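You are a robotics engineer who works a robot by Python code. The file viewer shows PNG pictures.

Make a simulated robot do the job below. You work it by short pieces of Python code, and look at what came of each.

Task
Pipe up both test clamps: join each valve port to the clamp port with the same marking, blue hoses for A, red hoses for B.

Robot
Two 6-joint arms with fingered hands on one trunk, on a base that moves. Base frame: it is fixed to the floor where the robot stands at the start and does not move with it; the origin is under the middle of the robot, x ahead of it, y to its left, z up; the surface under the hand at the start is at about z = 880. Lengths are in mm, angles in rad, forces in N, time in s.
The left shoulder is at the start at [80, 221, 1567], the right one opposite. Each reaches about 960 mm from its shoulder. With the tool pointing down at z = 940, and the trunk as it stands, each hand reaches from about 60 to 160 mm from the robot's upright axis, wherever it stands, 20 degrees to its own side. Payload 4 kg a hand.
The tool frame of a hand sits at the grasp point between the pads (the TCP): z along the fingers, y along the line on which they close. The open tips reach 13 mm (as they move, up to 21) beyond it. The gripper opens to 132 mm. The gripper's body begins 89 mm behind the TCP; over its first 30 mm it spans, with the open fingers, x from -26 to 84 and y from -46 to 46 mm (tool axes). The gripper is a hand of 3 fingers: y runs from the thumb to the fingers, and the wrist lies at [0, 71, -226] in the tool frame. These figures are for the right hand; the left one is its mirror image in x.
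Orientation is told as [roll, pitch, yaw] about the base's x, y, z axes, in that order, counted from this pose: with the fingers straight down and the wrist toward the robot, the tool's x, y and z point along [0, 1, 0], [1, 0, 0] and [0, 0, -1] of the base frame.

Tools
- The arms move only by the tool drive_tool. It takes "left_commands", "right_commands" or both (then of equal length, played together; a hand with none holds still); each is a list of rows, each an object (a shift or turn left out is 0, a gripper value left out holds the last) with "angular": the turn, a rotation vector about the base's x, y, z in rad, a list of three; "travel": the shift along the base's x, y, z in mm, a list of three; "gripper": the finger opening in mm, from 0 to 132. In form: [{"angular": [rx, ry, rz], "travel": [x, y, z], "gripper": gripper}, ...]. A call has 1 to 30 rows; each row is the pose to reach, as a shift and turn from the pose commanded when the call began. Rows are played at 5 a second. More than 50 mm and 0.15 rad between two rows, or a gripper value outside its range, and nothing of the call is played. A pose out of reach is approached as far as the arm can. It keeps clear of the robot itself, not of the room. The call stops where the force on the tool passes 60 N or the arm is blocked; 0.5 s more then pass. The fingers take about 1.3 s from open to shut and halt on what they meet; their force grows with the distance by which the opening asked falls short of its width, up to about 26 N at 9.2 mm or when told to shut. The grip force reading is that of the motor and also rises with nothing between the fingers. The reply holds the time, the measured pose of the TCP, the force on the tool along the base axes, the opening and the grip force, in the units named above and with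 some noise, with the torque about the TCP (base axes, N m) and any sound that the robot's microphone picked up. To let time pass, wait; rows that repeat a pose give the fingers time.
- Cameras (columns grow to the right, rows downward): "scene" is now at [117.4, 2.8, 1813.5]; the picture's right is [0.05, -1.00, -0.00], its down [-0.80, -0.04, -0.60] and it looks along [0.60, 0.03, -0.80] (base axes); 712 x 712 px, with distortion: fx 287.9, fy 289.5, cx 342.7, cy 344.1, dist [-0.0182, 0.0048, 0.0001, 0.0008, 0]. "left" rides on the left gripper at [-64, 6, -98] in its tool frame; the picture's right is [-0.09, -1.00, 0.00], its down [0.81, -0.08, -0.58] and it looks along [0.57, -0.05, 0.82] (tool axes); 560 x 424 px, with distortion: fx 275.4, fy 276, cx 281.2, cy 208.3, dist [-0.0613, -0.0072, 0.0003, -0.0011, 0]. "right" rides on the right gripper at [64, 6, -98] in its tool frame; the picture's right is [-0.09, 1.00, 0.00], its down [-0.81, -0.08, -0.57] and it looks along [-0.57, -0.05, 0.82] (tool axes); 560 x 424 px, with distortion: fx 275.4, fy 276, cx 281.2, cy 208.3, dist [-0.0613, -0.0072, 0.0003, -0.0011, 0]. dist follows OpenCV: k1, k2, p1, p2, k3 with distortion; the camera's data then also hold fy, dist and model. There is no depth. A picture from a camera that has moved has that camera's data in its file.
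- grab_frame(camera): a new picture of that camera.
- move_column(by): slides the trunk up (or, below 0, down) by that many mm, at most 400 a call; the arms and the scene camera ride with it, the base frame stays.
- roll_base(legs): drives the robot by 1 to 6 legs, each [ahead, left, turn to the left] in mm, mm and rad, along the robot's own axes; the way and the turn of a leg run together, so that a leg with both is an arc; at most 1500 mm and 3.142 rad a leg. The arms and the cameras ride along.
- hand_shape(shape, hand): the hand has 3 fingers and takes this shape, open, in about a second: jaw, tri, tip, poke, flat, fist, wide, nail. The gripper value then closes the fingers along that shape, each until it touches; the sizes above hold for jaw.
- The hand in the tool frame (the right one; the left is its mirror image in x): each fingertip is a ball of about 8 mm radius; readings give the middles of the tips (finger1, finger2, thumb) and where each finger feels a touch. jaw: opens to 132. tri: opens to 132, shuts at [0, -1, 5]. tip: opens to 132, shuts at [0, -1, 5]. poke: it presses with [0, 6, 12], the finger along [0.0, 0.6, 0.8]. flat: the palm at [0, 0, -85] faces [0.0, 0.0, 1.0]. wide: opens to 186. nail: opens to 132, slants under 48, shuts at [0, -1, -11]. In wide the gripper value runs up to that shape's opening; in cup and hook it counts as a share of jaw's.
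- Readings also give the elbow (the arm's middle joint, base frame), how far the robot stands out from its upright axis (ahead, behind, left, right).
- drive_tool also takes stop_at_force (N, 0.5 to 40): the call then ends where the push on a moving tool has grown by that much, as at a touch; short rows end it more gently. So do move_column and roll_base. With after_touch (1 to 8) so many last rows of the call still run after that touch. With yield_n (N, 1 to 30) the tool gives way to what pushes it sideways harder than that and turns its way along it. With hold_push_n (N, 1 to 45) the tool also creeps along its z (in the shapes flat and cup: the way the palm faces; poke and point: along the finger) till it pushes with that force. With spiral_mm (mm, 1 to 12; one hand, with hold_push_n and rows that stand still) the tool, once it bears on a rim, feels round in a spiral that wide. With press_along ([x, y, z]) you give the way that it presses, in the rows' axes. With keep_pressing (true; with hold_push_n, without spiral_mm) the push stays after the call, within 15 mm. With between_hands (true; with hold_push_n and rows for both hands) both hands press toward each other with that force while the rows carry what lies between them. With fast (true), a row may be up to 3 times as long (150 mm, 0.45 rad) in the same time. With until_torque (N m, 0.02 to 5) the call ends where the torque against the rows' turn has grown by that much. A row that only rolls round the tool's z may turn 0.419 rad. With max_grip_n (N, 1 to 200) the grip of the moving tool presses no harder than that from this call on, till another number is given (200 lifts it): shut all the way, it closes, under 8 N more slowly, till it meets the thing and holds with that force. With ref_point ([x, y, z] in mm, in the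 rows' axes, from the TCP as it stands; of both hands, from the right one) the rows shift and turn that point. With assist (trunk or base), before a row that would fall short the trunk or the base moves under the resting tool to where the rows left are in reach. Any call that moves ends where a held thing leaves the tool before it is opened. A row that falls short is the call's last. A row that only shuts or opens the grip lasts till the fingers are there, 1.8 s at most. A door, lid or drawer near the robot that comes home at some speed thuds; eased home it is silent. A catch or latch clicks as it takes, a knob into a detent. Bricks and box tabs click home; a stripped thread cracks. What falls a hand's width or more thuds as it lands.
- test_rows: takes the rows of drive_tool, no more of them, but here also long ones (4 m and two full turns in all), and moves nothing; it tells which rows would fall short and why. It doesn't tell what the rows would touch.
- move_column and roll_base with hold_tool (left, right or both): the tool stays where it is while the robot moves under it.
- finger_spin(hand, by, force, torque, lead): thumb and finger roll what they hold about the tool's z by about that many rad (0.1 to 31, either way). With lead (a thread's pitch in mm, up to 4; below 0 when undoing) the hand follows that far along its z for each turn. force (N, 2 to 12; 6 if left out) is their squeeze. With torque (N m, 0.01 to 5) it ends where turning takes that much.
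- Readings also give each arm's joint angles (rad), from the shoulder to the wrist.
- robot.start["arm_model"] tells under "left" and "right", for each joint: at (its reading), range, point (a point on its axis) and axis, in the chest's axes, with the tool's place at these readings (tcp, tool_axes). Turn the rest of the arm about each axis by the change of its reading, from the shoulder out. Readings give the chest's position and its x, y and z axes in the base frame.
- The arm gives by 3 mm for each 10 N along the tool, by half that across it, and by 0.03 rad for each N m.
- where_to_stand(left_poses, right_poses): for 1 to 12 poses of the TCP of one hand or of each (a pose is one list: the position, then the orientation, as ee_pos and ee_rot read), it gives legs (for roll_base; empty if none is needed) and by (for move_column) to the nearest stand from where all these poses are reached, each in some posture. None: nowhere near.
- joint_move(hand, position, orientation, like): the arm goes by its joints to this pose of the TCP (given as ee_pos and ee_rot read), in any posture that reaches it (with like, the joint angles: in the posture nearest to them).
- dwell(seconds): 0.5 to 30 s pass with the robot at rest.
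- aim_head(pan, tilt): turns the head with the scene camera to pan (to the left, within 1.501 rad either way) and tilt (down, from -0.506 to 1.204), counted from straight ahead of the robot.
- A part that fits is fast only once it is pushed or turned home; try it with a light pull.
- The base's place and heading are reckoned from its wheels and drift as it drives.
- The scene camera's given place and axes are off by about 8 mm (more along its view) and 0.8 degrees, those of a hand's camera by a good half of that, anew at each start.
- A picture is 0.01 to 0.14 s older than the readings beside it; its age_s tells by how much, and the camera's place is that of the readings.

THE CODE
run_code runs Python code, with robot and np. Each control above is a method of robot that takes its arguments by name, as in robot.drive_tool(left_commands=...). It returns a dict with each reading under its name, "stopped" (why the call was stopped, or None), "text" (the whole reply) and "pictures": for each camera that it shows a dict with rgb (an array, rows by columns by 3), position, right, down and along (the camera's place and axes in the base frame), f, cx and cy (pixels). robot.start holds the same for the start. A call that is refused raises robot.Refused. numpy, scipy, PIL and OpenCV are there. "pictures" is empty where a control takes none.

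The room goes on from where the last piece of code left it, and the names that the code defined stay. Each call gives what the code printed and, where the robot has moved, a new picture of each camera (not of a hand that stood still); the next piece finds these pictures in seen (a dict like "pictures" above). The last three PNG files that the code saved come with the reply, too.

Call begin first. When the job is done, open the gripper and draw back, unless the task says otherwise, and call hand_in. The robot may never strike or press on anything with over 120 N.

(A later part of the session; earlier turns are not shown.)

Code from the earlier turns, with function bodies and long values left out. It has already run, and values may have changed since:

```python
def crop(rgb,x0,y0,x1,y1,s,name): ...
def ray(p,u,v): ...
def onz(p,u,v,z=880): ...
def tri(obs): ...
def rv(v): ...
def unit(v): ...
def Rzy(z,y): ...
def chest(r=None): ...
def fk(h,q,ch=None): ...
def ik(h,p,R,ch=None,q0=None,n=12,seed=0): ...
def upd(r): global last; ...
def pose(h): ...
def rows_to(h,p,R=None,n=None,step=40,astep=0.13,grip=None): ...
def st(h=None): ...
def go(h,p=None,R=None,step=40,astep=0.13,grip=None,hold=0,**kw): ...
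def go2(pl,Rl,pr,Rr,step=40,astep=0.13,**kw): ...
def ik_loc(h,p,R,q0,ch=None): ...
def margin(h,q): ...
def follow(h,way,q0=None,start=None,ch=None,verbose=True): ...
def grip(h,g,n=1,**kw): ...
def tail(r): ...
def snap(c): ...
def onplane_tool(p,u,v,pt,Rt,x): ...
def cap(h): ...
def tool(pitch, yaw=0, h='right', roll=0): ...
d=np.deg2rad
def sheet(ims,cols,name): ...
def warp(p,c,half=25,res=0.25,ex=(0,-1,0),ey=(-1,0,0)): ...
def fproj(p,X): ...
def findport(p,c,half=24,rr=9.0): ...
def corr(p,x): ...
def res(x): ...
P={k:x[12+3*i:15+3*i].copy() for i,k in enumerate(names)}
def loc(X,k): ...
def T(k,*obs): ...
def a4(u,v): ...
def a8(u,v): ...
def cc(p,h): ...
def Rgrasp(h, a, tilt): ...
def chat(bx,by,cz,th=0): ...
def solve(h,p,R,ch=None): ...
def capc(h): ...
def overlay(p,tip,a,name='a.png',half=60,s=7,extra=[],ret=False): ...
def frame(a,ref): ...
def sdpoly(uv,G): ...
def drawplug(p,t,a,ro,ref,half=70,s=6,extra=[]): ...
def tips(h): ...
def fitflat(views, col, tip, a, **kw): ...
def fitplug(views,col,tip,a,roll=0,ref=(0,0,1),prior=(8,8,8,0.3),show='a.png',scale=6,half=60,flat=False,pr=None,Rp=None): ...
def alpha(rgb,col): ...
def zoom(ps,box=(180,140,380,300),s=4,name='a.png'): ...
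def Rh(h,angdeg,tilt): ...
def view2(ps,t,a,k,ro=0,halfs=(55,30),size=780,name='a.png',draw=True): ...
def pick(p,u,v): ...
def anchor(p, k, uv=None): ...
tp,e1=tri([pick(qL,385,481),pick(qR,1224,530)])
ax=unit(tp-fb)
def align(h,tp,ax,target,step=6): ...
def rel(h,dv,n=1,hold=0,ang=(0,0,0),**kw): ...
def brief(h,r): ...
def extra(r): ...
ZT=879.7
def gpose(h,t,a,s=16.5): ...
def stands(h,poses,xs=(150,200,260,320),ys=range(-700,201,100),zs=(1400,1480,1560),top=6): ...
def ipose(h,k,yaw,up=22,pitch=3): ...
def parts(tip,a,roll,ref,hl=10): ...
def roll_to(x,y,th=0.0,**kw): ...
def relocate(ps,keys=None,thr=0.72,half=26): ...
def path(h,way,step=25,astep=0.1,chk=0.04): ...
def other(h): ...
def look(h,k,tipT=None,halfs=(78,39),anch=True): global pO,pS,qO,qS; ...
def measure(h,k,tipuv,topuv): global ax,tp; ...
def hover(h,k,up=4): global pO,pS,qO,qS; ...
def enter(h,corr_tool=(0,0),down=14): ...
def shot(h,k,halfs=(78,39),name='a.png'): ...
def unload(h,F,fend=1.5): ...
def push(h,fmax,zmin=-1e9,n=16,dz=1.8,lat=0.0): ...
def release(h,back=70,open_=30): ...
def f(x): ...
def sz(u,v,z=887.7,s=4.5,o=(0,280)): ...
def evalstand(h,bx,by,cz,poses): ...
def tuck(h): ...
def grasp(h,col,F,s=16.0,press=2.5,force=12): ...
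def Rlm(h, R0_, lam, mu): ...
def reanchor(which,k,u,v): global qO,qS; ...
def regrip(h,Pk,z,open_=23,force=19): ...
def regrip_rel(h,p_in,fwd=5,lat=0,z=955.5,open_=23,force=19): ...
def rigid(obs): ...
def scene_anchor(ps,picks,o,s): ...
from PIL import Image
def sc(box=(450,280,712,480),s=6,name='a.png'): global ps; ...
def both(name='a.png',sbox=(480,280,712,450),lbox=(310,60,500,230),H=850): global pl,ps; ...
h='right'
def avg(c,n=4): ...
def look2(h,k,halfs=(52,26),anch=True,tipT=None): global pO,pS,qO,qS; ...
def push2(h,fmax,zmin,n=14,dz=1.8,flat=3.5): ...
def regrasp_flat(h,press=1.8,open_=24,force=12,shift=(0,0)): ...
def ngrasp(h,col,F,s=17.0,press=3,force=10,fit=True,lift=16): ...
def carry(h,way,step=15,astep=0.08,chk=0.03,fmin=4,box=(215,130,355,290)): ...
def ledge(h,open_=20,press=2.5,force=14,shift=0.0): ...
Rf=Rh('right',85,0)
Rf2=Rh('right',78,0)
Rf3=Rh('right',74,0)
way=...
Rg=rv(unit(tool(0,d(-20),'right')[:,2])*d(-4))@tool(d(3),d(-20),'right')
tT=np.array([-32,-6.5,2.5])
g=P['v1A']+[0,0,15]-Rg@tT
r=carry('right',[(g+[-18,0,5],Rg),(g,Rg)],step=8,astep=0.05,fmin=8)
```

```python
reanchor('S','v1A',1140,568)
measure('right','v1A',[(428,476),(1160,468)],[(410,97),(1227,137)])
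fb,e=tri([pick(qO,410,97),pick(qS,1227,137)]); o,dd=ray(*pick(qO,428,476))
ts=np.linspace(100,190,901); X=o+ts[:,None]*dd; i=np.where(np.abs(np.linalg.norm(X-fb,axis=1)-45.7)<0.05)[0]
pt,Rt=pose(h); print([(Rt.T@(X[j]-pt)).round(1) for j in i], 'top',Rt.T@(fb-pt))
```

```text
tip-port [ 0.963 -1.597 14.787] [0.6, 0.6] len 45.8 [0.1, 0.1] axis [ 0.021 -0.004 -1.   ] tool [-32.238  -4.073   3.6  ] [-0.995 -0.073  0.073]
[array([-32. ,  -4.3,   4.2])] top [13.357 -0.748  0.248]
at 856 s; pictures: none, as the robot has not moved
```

```python
pt,Rt=pose(h); tT=Rt.T@(tp-pt); zh=unit(Rt[:,2]*[1,1,0]); yh=unit(Rt[:,1]*[1,1,0])
r=align(h,tp,ax,P['v1A']+[0,0,4]); brief(h,r)
look2('right','v1A',halfs=(78,39),tipT=tT)
```

```text
>> None | right_touch: [[11.8, 3.3, 1.5], [-11.5, 4.5, 4.1], [-0.4, -11.1, 4.5]]
[ 996.  -178.   963.9] F [0.6, 0.1, -0.6] gap 12.5 gf 13.9 touch [[11.8, 3.3, 1.5], [-11.5, 4.5, 4.1], [-0.4, -11.1, 4.5]] |  []
port 0.62 [-1.75  0.25  0.  ]
port 0.47 [ 4.25 -7.75  0.  ]
at 858 s; pictures: scene, right, b.png, a.png
```

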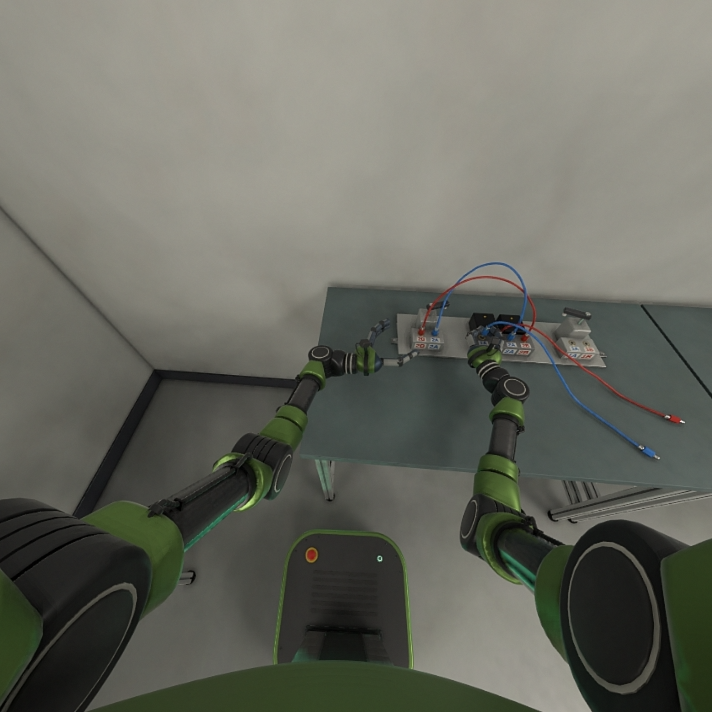

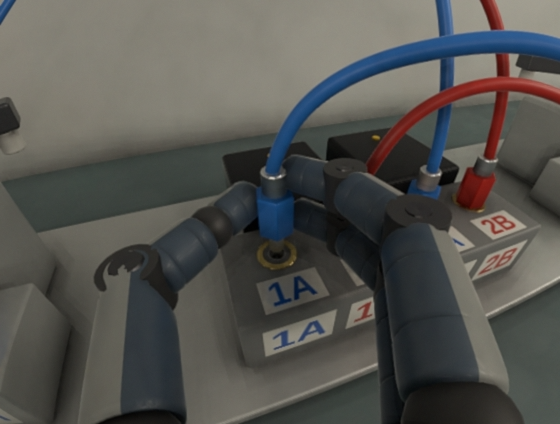

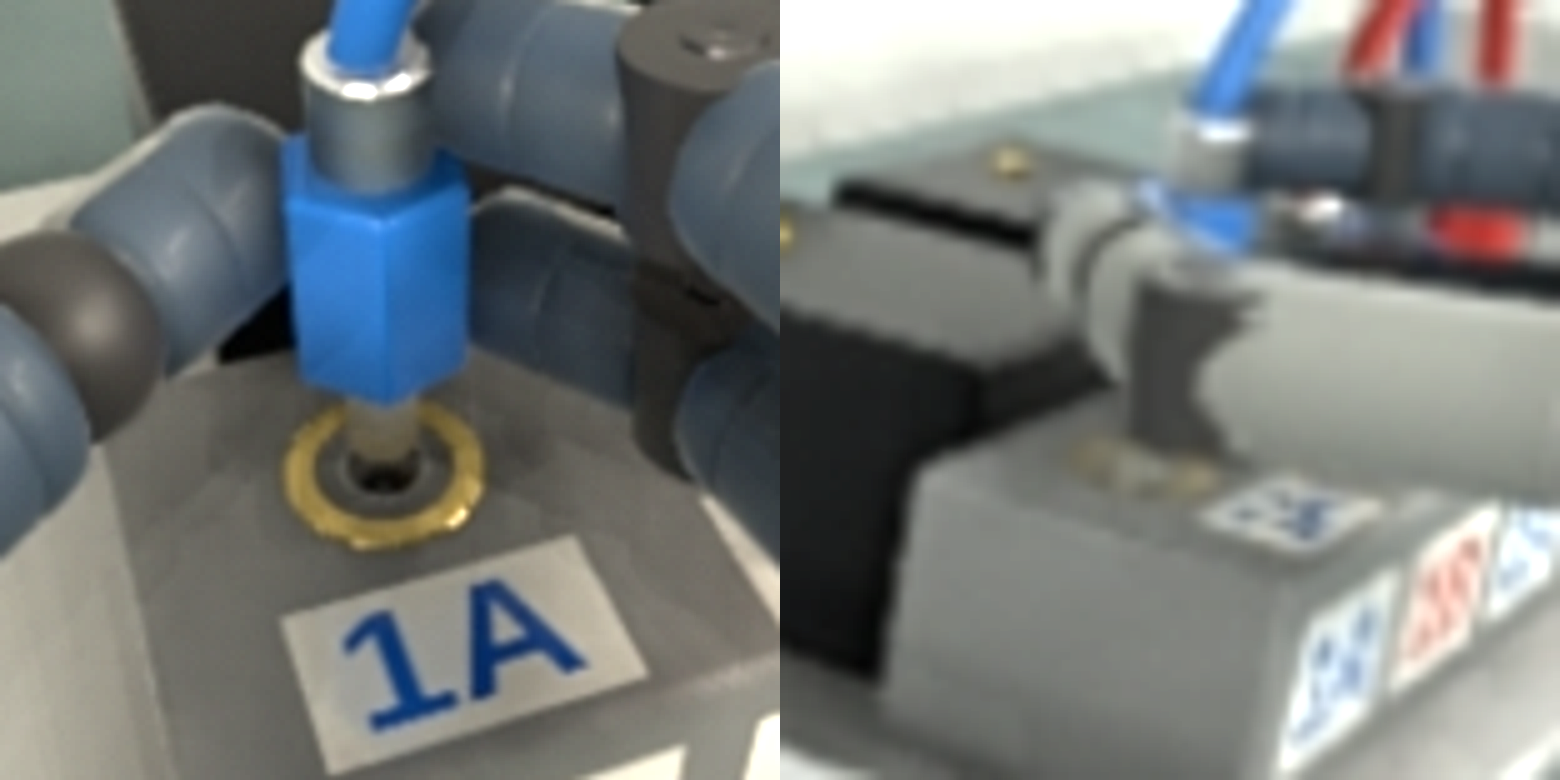

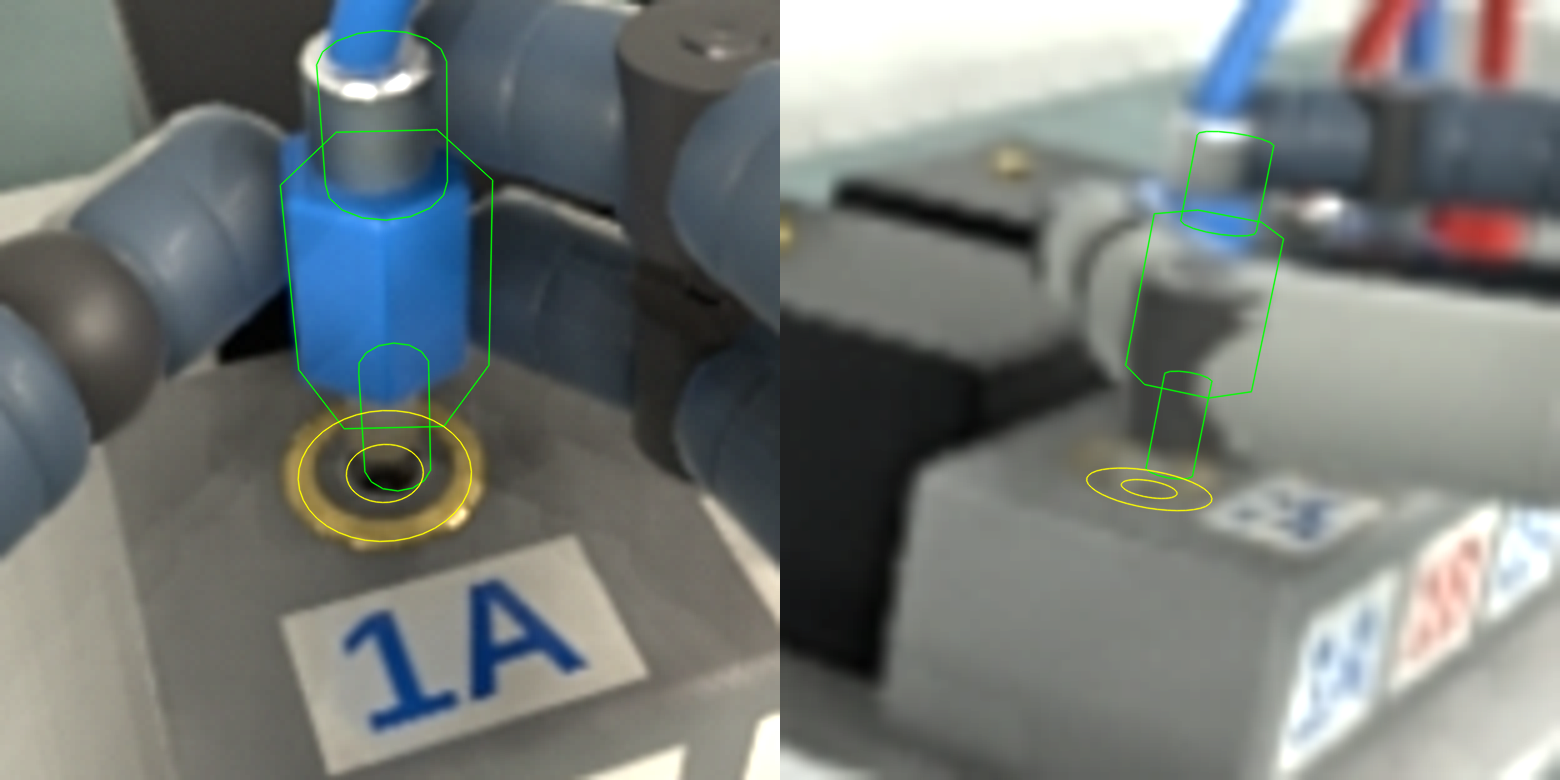

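```python
r=enter(h,(0,0),down=14)
shot(h,'v1A',halfs=(78,39))
```

```text
[ 995.8 -177.   957.8] F [0.7, 0.1, 1.1] gap 12.5 gf 14.1 touch [[11.4, 3.8, 1.2], [-10.6, 3.7, 3.8], [-0.2, -11.3, 3.9]] | stopped in row 11 (right hand): the force on the tool changed by as mu []
went down 6.0
at 860 s; pictures: scene, right, a.png
```

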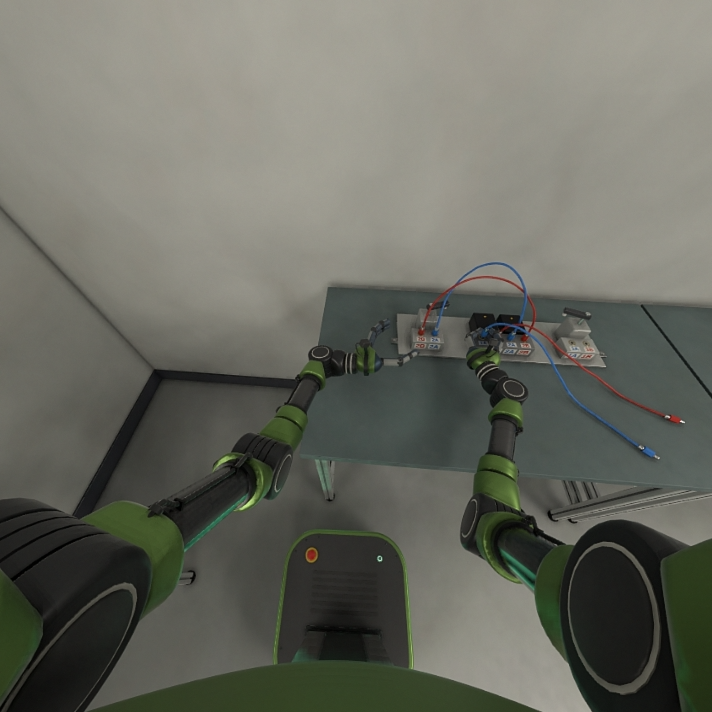

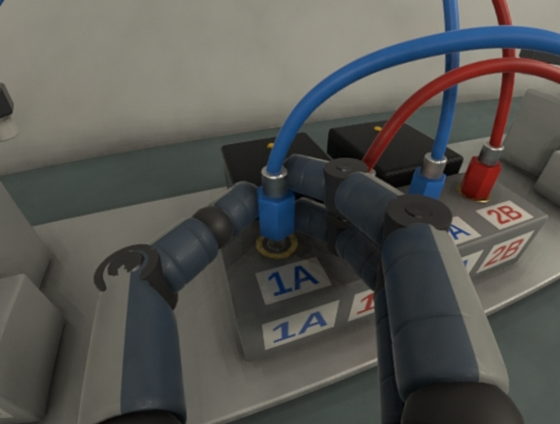

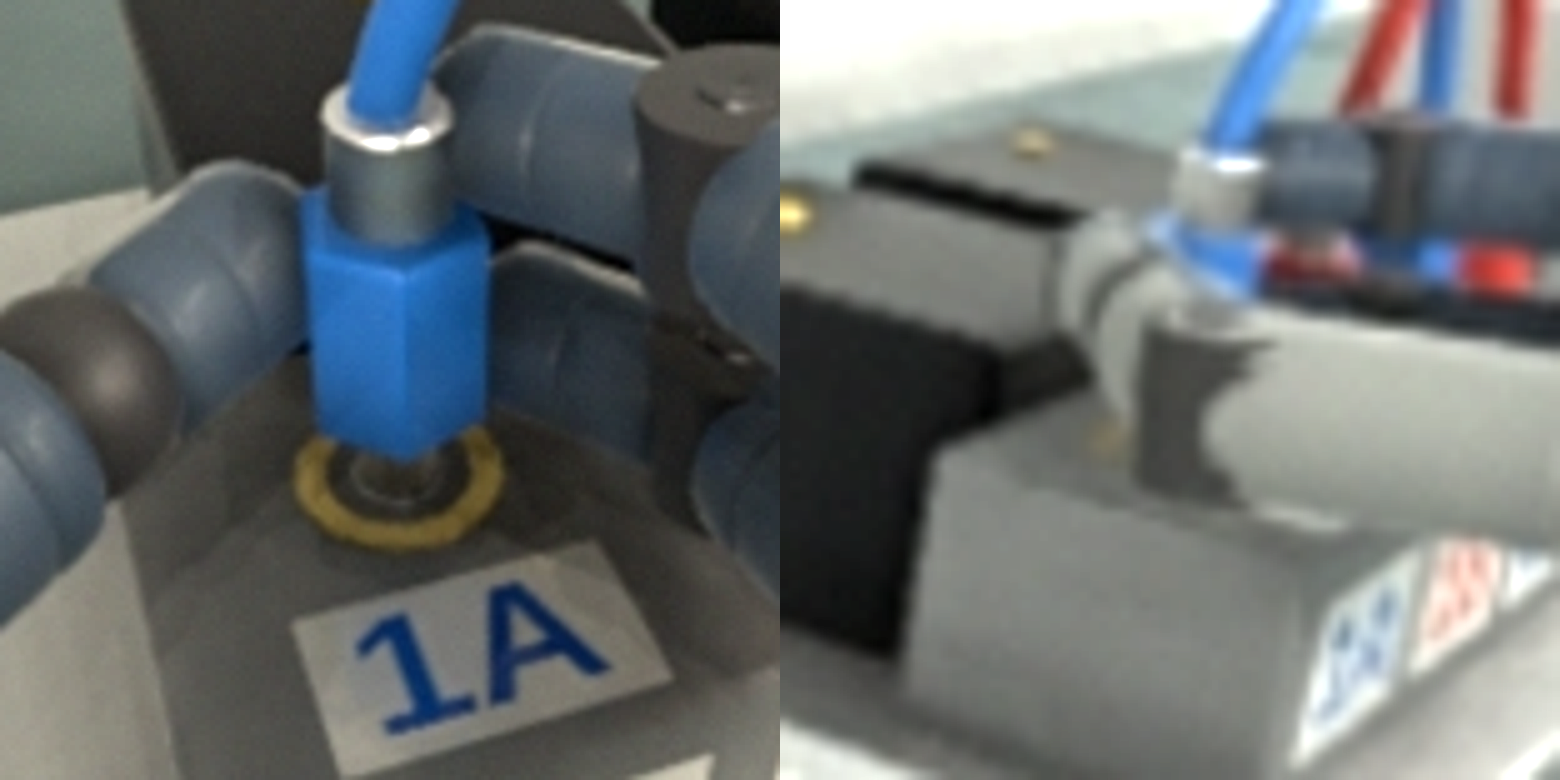

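```python
r=upd(robot.drive_tool(right_commands=[{'gripper':0}]*2,max_grip_n=20)); brief(h,r)
heard,F=push2(h,19,946.0,n=16)
print(heard,F)
shot(h,'v1A',halfs=(78,39))
```

```text
[ 995.8 -176.8  957.9] F [0.4, 0.26, 1.01] gap 12.5 gf 20.4 touch [[11.9, 3.6, 2.1], [-11.3, 3.7, 4.2], [-0.3, -9.6, 2.1]] |  []
[ 995.5 -177.1  957.3] F [-0.24, 1.56, 3.57] gap 12.3 gf 19.8 touch [[11.1, 4.0, 2.0], [-10.9, 3.4, 4.6], [0.6, -9.5, 3.0]] |  []
[ 995.8 -177.   954. ] F [0.18, 0.88, 3.0] gap 12.3 gf 19.8 touch [[12.1, 4.5, 2.5], [-11.7, 4.0, 5.0], [-0.3, -10.4, 3.5]] |  []
[ 995.6 -177.9  953.4] F [0.57, 0.67, 3.97] gap 12.8 gf 19.9 touch [[11.9, 4.2, 2.0], [-11.3, 4.4, 4.4], [-0.1, -11.3, 3.7]] |  []
[ 995.7 -177.7  952.9] F [0.33, 0.56, 4.8] gap 12.8 gf 19.5 touch [[12.1, 4.4, 2.2], [-11.2, 3.1, 3.2], [0.1, -10.1, 3.0]] |  []
[ 996.1 -177.3  952.9] F [-0.06, 0.29, 7.11] gap 12.8 gf 20.2 touch [[12.0, 3.8, 2.1], [-10.6, 3.8, 3.8], [-0.3, -10.0, 2.9]] |  []
[ 997.3 -178.   950.5] F [-0.19, -0.14, 9.27] gap 12.9 gf 20.0 touch [[12.5, 4.3, 2.0], [-10.4, 3.4, 3.5], [-0.1, -10.0, 3.1]] |  []
[ 997.  -177.   950.5] F [0.03, -0.29, 11.16] gap 12.9 gf 19.9 touch [[12.2, 3.6, 2.3], [-10.4, 3.9, 3.8], [0.9, -10.3, 2.9]] |  []
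[ 996.7 -178.1  948.5] F [-0.16, 0.7, 11.43] gap 13.2 gf 19.4 touch [[11.8, 3.9, 1.6], [-12.2, 4.6, 4.0], [-1.0, -9.4, 3.1]] |  []
[ 996.4 -178.   948. ] F [-0.03, -0.38, 11.91] gap 13.2 gf 20.0 touch [[11.9, 3.7, 2.4], [-13.0, 5.2, 4.1], [-0.3, -10.6, 2.6]] |  [('heard', 'snap')]
snap [-0.03 -0.38 11.91]
at 868 s; pictures: scene, right, a.png
```

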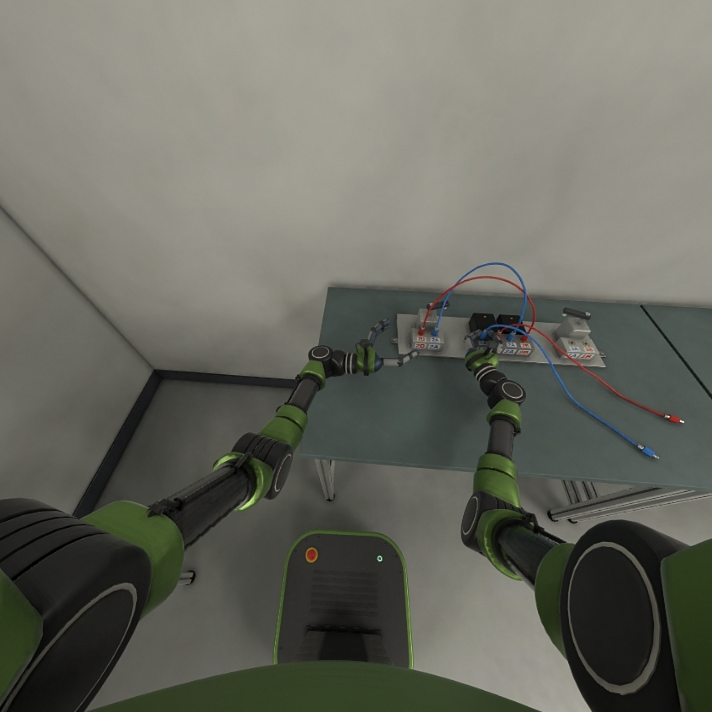

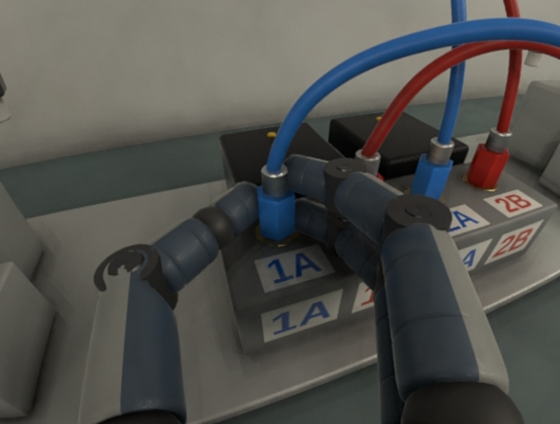

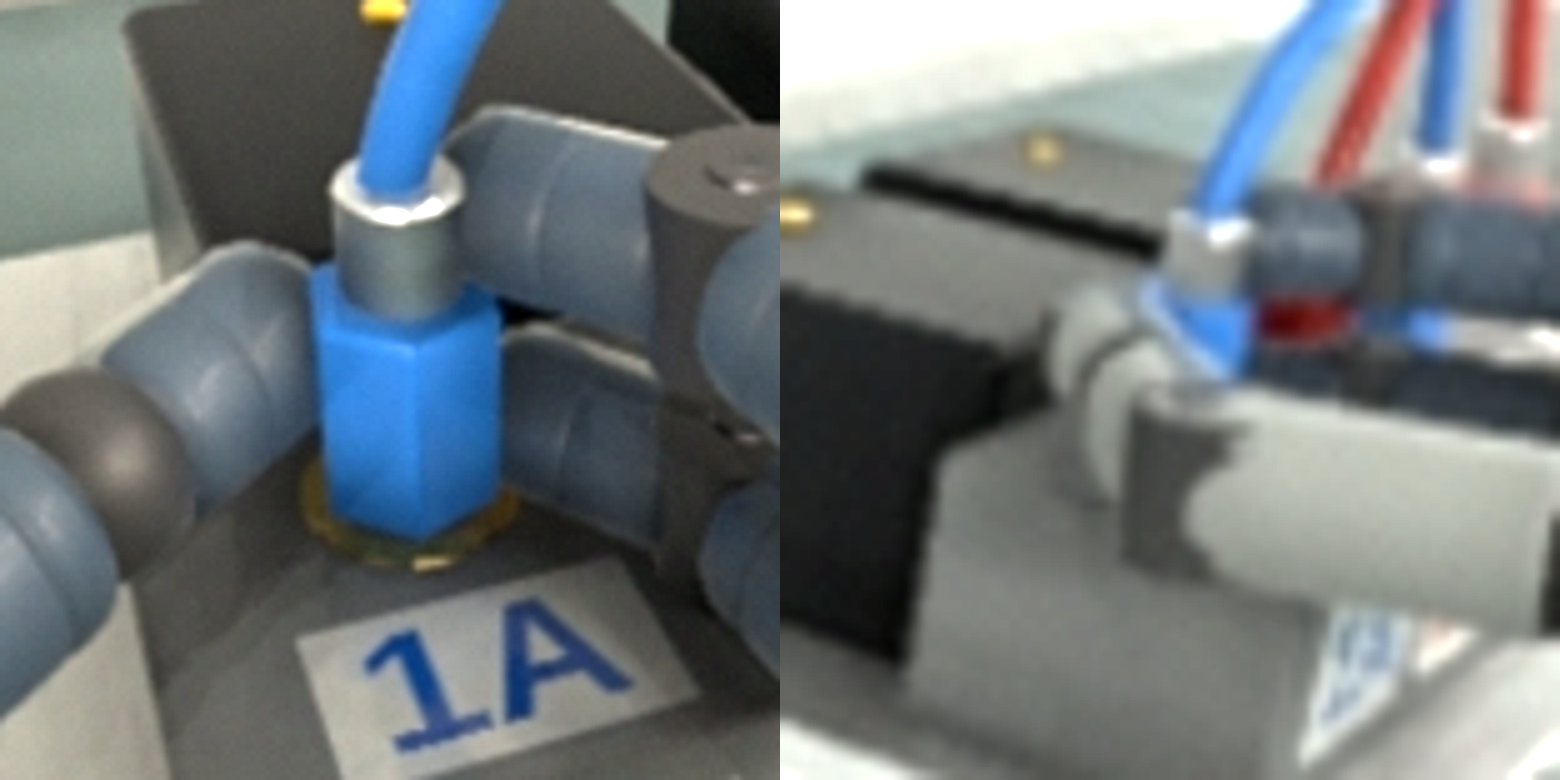

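```python
heard,F=push2(h,16,944.5,n=3,dz=1.7)
F=unload(h,F,3)
r=upd(robot.drive_tool(right_commands=[{'gripper':g_} for g_ in (18,23,28)])); brief(h,r)
r=rel(h,[0,0,4]); r=rel(h,-zh*55,n=6); brief(h,r)
shot(h,'v1A',halfs=(78,39))
```

```text
[ 996.  -177.7  946.1] F [0.11, 1.34, 14.17] gap 13.3 gf 19.6 touch [[11.3, 3.9, 2.2], [-12.9, 5.6, 3.8], [-0.5, -10.5, 3.5]] |  []
[ 996.1 -177.6  945.8] F [0.38, 0.52, 16.57] gap 13.3 gf 19.8 touch [[12.7, 4.6, 2.4], [-13.5, 5.5, 3.8], [0.4, -9.5, 3.6]] |  []
[ 996.1 -177.7  946. ] F [-0.3, 1.46, 13.57] gap 13.3 gf 20.2 touch [[11.6, 3.9, 2.3], [-13.3, 6.1, 4.5], [0.2, -11.1, 2.4]] |  []
[ 996.  -177.7  946.1] F [1.08, 0.53, 9.19] gap 13.3 gf 20.6 touch [[12.6, 3.5, 1.4], [-12.7, 5.9, 4.2], [-0.1, -10.9, 2.6]] |  []
[ 995.9 -177.8  946.4] F [1.42, 0.87, 4.76] gap 13.3 gf 20.2 touch [[11.7, 3.8, 2.1], [-12.8, 5.6, 3.6], [-0.5, -10.8, 3.1]] |  []
[ 997.1 -177.3  946.6] F [0.71, 0.46, -1.02] gap 13.2 gf 20.7 touch [[11.6, 2.4, 2.3], [-12.1, 5.5, 3.9], [0.6, -11.4, 3.2]] |  []
[ 997.  -177.1  948.9] F [-0.09, -0.13, -1.42] gap 27.1 gf 0.2 touch None |  []
[ 943.8 -158.4  953. ] F [-0.1, 0.4, 0.4] gap 26.7 gf 0.1 touch None |  []
at 877 s; pictures: scene, right, a.png
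```

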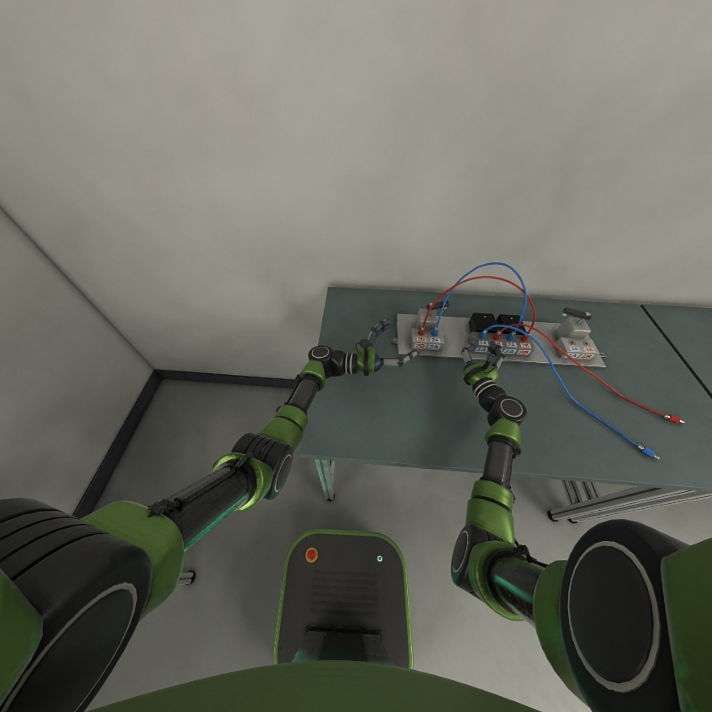

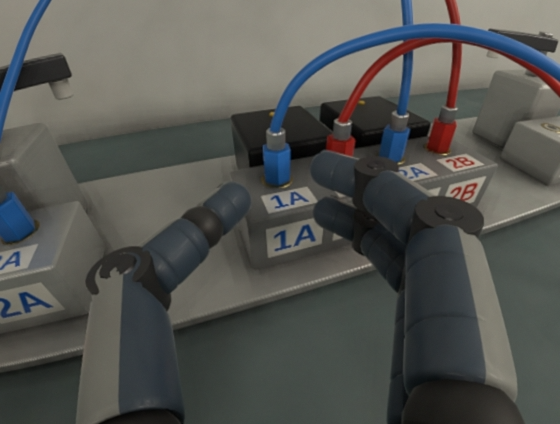

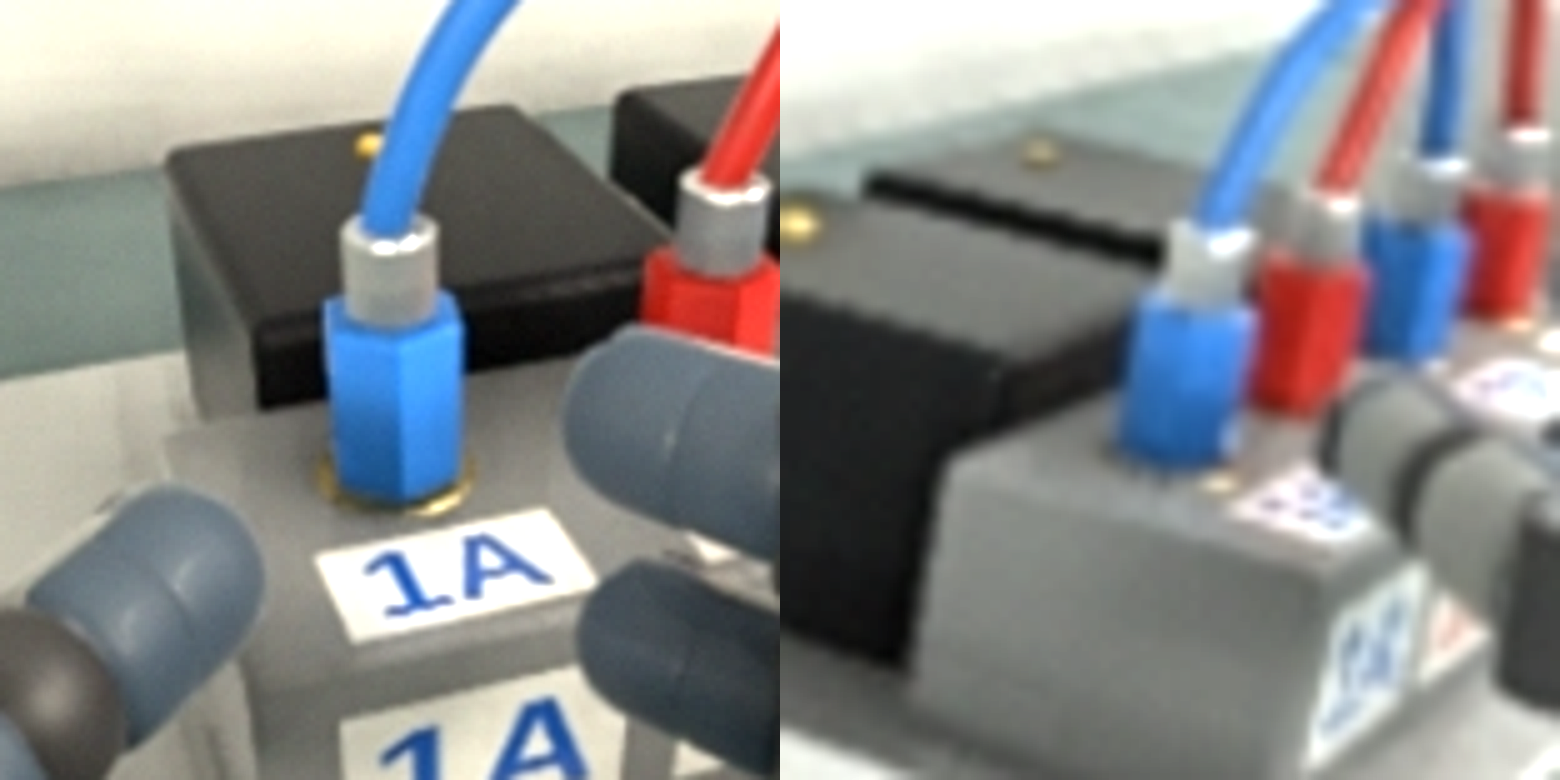

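```python
r=path('right',[([880,-110,1000],tool(d(15),d(-15),'right'))],step=30)
r=tuck('right')
r=grip('left',36)
r=path('left',[([860,250,1040],tool(d(10),d(-30),'left'))],step=35,astep=0.12)
r=tuck('left')
r=roll_to(262,-330,0.0); print(r['stopped'])
r=roll_to(262,-880,0.0); print(r['stopped'])
ps=snap('scene'); crop(ps['rgb'],60,240,560,560,3.5,'a.png')
```

```text
right [ 880. -110. 1000.] q [ 0.448 -0.118  0.     1.892  1.178 -0.982  0.565] margin 0.67 err 0.0 maxstep 0.29
[ 878.9 -109.   999.7] F [0.0, -0.4, -0.3] gap 26.6 gf 0.2 touch None |  []
right [ 805.8   75.5 1070. ] q [ 0.161 -0.181  0.     2.333  0.963 -1.411  1.09 ] margin 0.23 err 0.0 maxstep 0.11
[ 806.7   73.8 1071. ] F [-0.6, 0.3, -0.1] gap 26.6 gf 0.1 touch None |  []
  >> None | left_mean force: [-0.05, -0.16, 0.15] | right_mean force: [-0.24, 0.01, 0.08]
left [ 860.  250. 1040.] q [-0.119 -0.059  0.     1.895  1.302 -1.17   0.466] margin 0.67 err 0.0 maxstep 0.32
[ 858.9  250.5 1038.7] F [-0.3, -0.2, 0.4] gap 34.9 gf 0.1 touch None |  []
left [ 805.8  415.5 1070. ] q [ 0.17  -0.172  0.     2.327  0.967 -1.419  1.088] margin 0.24 err 0.0 maxstep 0.18
[ 807.2  415.4 1071.3] F [-0.4, -0.3, 0.7] gap 34.9 gf 0.1 touch None |  []
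base [255.7, -331.5, 0.005]
None
base [270.0, -889.0, 0.012]
None
at 894 s; pictures: scene, right, left, a.png
```

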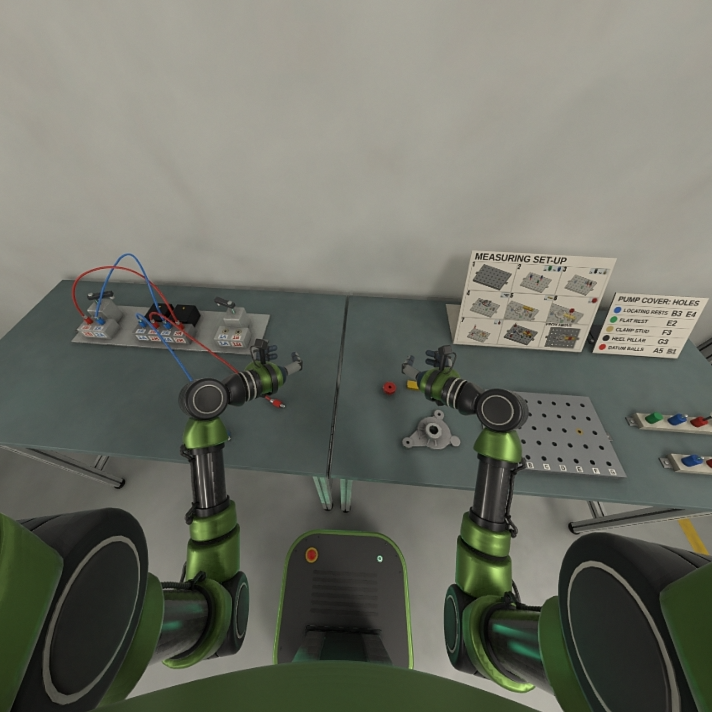

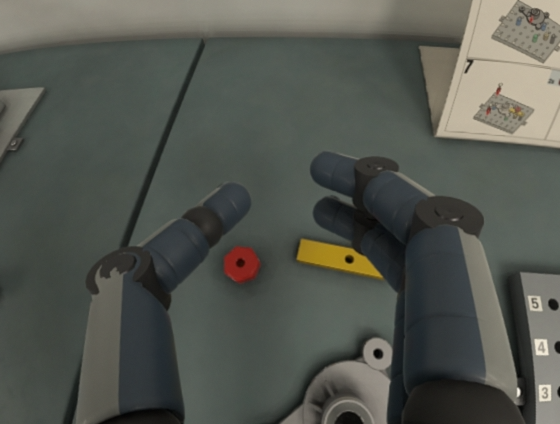

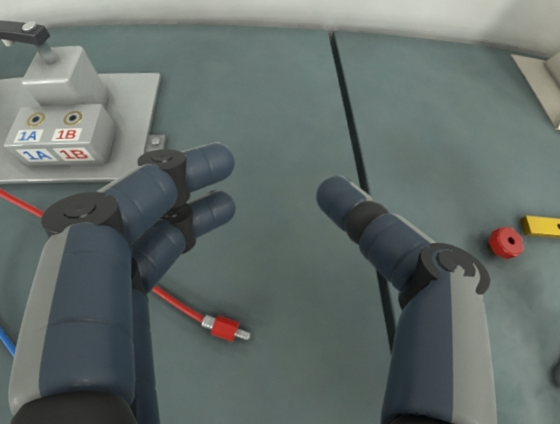

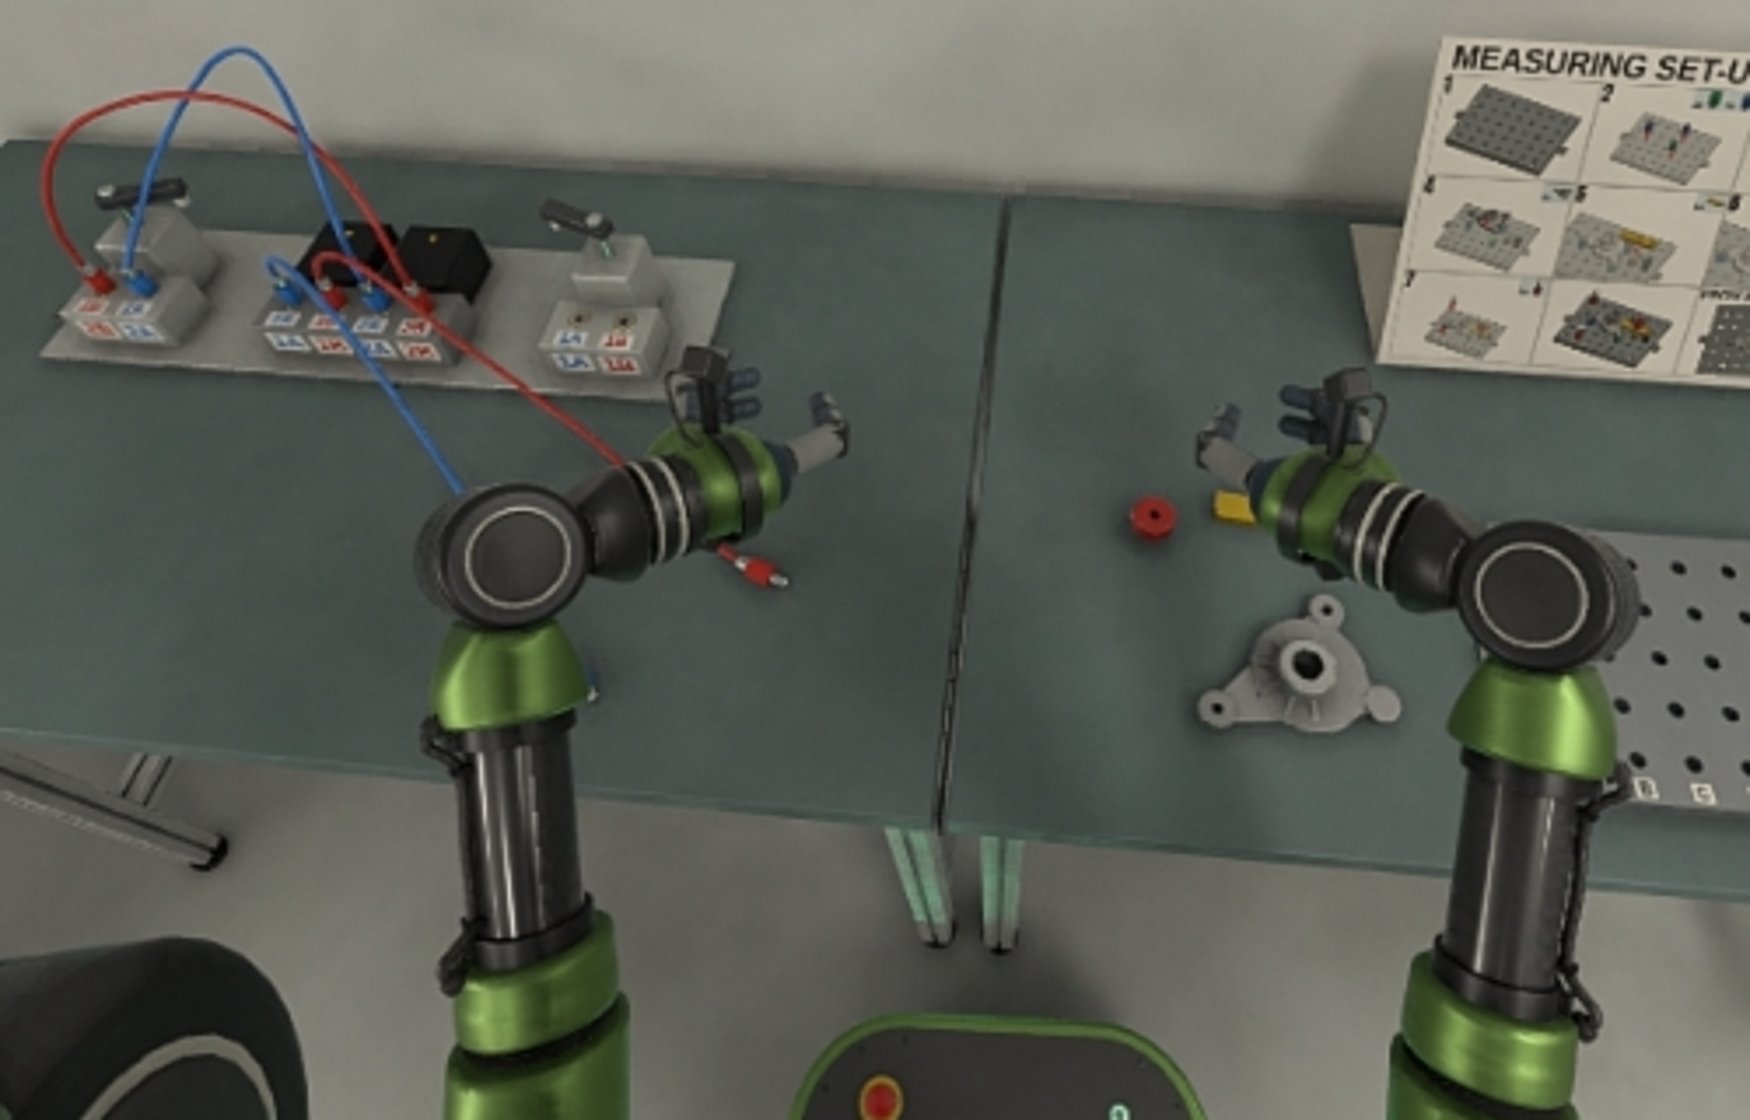

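```python
psc=cc(ps,'scene'); pl=capc('left')
for k,uv,us in (('c1A',(36,119),(578,319)),('c1B',(73,118),(624,321))):
    X,e=tri([(pl,*uv),(psc,60+us[0]/3.5-.5,240+us[1]/3.5-.5)]); print(k,P[k],X,e,onz(pl,*uv,927),onz(psc,60+us[0]/3.5-.5,240+us[1]/3.5-.5,927))
sh=(onz(pl,36,119,927)+onz(pl,73,118,927)-P['c1A']-P['c1B'])/2; sh[2]=0; print(sh)
for k in P: P[k]=P[k]+sh
relocate([pl],['c1A','c1B'],thr=0.6)
bt=onz(psc,60+593/3.5,240+695/3.5,ZT+8); rt=onz(pl,249,336,ZT+8); rb=onz(pl,204,321,ZT+8); print('blue tip',bt,'red',rt,np.degrees(np.arctan2(*(rt-rb)[1::-1])))
h='left'
way=[([760,-600,1040],Rh('left',-160,-35)),(bt*[1,1,0]+[22,22,965],Rh('left',-133,0))]
r=path('left',way,step=35,astep=0.13)
p=capc('left'); Image.fromarray(p['rgb']).resize((1120,848),Image.BICUBIC).save('a.png')
```

```text
c1A [ 988.853 -460.322  927.2  ] [ 983.759 -462.834  933.115] [1.8, 1.8] [ 991.99  -456.393  927.   ] [ 986.645 -459.292  927.   ]
c1B [ 987.43  -504.373  926.754] [ 979.132 -509.15   936.912] [1.0, 1.0] [ 989.851 -501.14   927.   ] [ 986.197 -503.851  927.   ]
[2.779 3.581 0.   ]
   c1B 0.84 [0. 2. 0.]
shift [0. 2. 0.]
blue tip [ 645.318 -562.8    887.7  ] red [ 751.712 -691.383  887.7  ] -111.55156562673103
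left [ 760. -600. 1040.] q [ 0.305 -0.092  0.     2.393  0.679 -1.648  1.669] margin 0.17 err 0.0 maxstep 0.13
left [ 667.318 -540.8    965.   ] q [ 0.559 -0.049  0.     2.232  0.712 -1.886  2.157] margin 0.12 err 0.0 maxstep 0.10
[ 667.8 -541.   962.8] F [0.1, 0.0, 0.1] gap 34.9 gf 0.0 touch None |  []
at 898 s; pictures: scene, left, a.png
```

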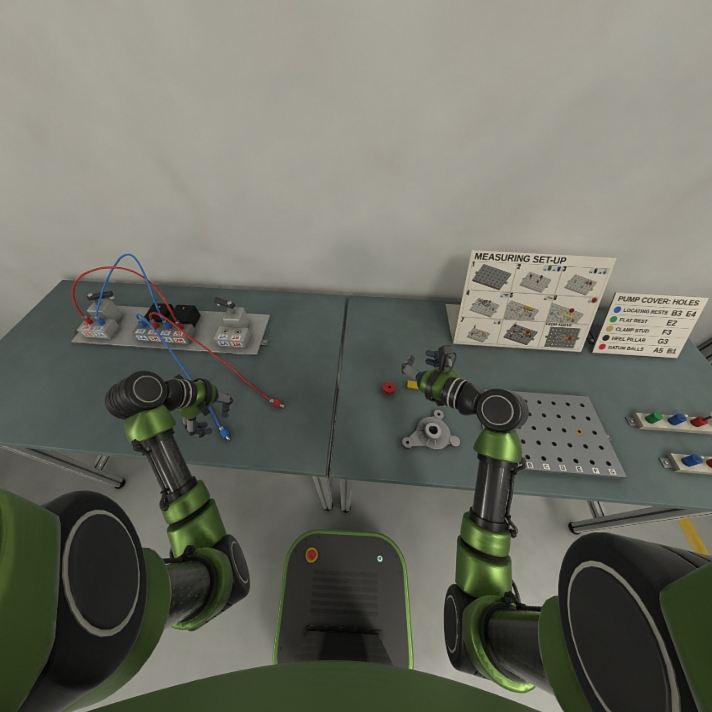

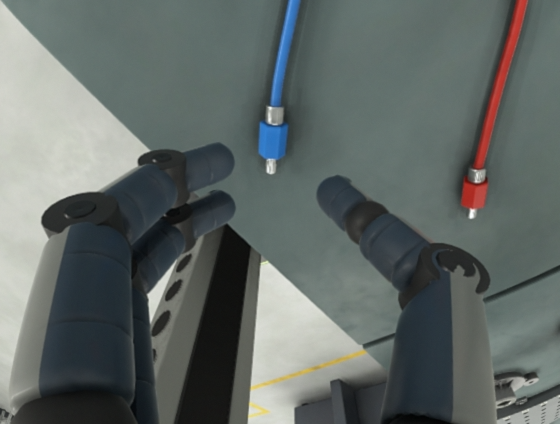

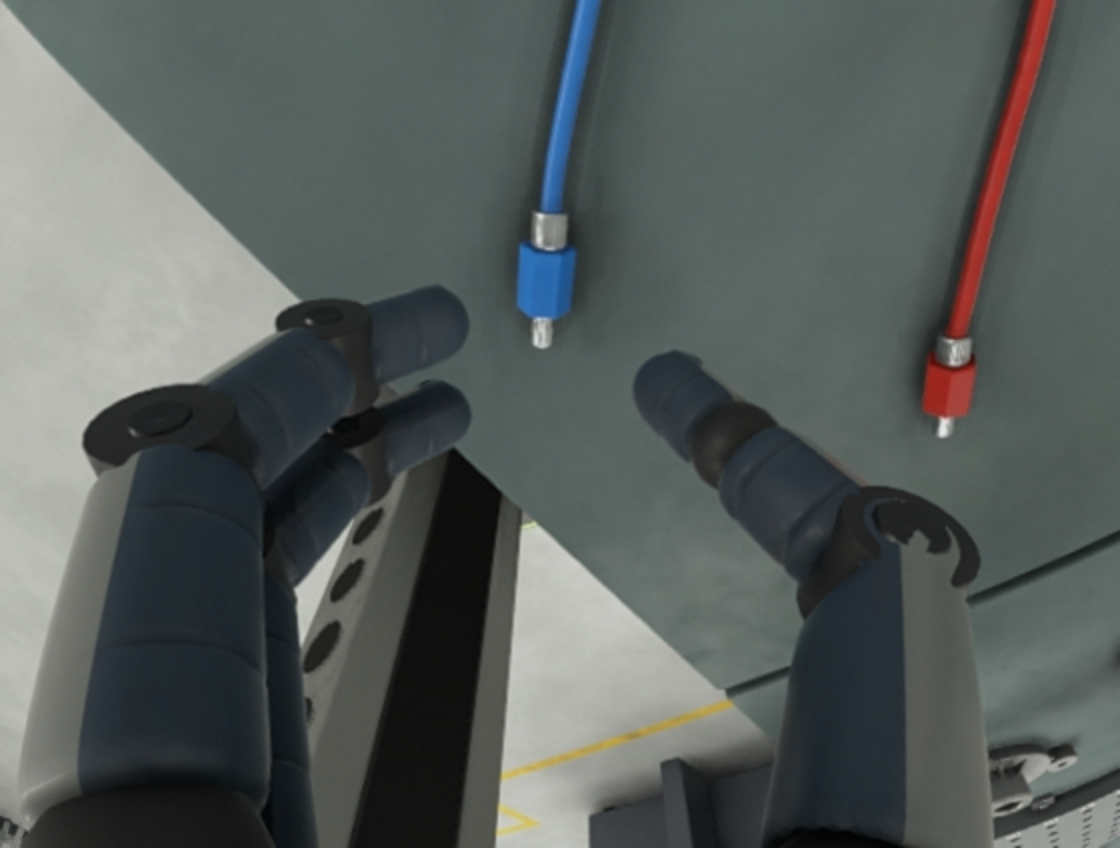

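```python
r=path('left',[([765,-660,965],Rh('left',-113,0))],step=30,astep=0.1)
p=capc('left')
F5=fitflat([p],'red',rt,rt-rb,show='c.png'); print(F5, np.degrees(np.arctan2(F5[1][1],F5[1][0])))
g,Rg=gpose('left',F5[0],F5[1],17); o=follow('left',[(g+[0,0,30],Rg),(g,Rg)]); assert min(x[1] for x in o)>0.05 and F5[3]<0.15
F5=grasp('left','red',F5,s=16.5,press=2.8); REF=snap('left')
```

```text
left [ 765. -660.  965.] q [ 0.083  0.04   0.     2.131  0.308 -1.539  2.74 ] margin 0.23 err 0.0 maxstep 0.15
[ 764.1 -659.4  965.7] F [-0.7, -0.5, 0.4] gap 34.9 gf 0.1 touch None |  []
(array([ 749.038, -690.101,  887.679]), array([-0.403, -0.915, -0.   ]), np.float64(-0.08548705950706308), 0.09257661696065696) -113.7747210964612
left [ 761.414 -662.007  925.   ] q [ 0.078 -0.02   0.     2.069  0.317 -1.424  2.695] margin 0.31 err 0.0 maxstep 0.11
left [ 761.414 -662.007  895.   ] q [ 0.078 -0.046  0.     2.005  0.323 -1.339  2.667] margin 0.34 err 0.0 maxstep 0.09
fit (array([ 748.201, -691.529,  887.654]), array([-0.408, -0.913, -0.   ]), np.float64(-0.07028656528603025), 0.11859146053561974)
[ 761.7 -665.   894.1] F [-0.1, -0.5, 0.0] gap 27.6 gf 0.1 touch None | stopped in row 10 (left hand): the force on the tool changed by as muc []
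[[-12.0, 22.4, 5.1], [12.2, 21.9, 5.2], [1.0, -22.8, 4.5]]
offset in tool [-0.471  1.486 -0.9  ]
[ 761.8 -665.3  893.8] F [0.04, 0.1, 4.36] gap 22.5 gf 0.1 touch [[-10.5, 17.5, 13.6], [12.9, 16.7, 14.0], [0.6, -20.7, 13.3]] |  []
[[-12.1, 19.1, 5.1], [12.3, 18.0, 4.7], [0.5, -20.6, 4.6]]
[ 762.  -665.5  893.8] F [0.12, 0.19, 3.6] gap 11.8 gf 11.9 touch [[-9.9, 6.5, 6.4], [10.4, 8.8, 7.3], [-0.2, -8.8, 6.5]] |  []
[[-11.3, 11.6, 4.6], [11.7, 14.2, 5.0], [0.1, -13.7, 4.1]]
[ 759.3 -662.7  911.1] F [-0.2, -0.2, -0.9] gap 11.7 gf 12.1 touch [[-10.7, 6.8, 7.0], [10.5, 9.3, 6.7], [-0.2, -8.4, 6.8]] |  []
[[-11.3, 11.6, 4.6], [11.7, 14.2, 5.0], [0.1, -13.7, 4.1]]
at 910 s; pictures: scene, left, c.png, b.png, a.png
```

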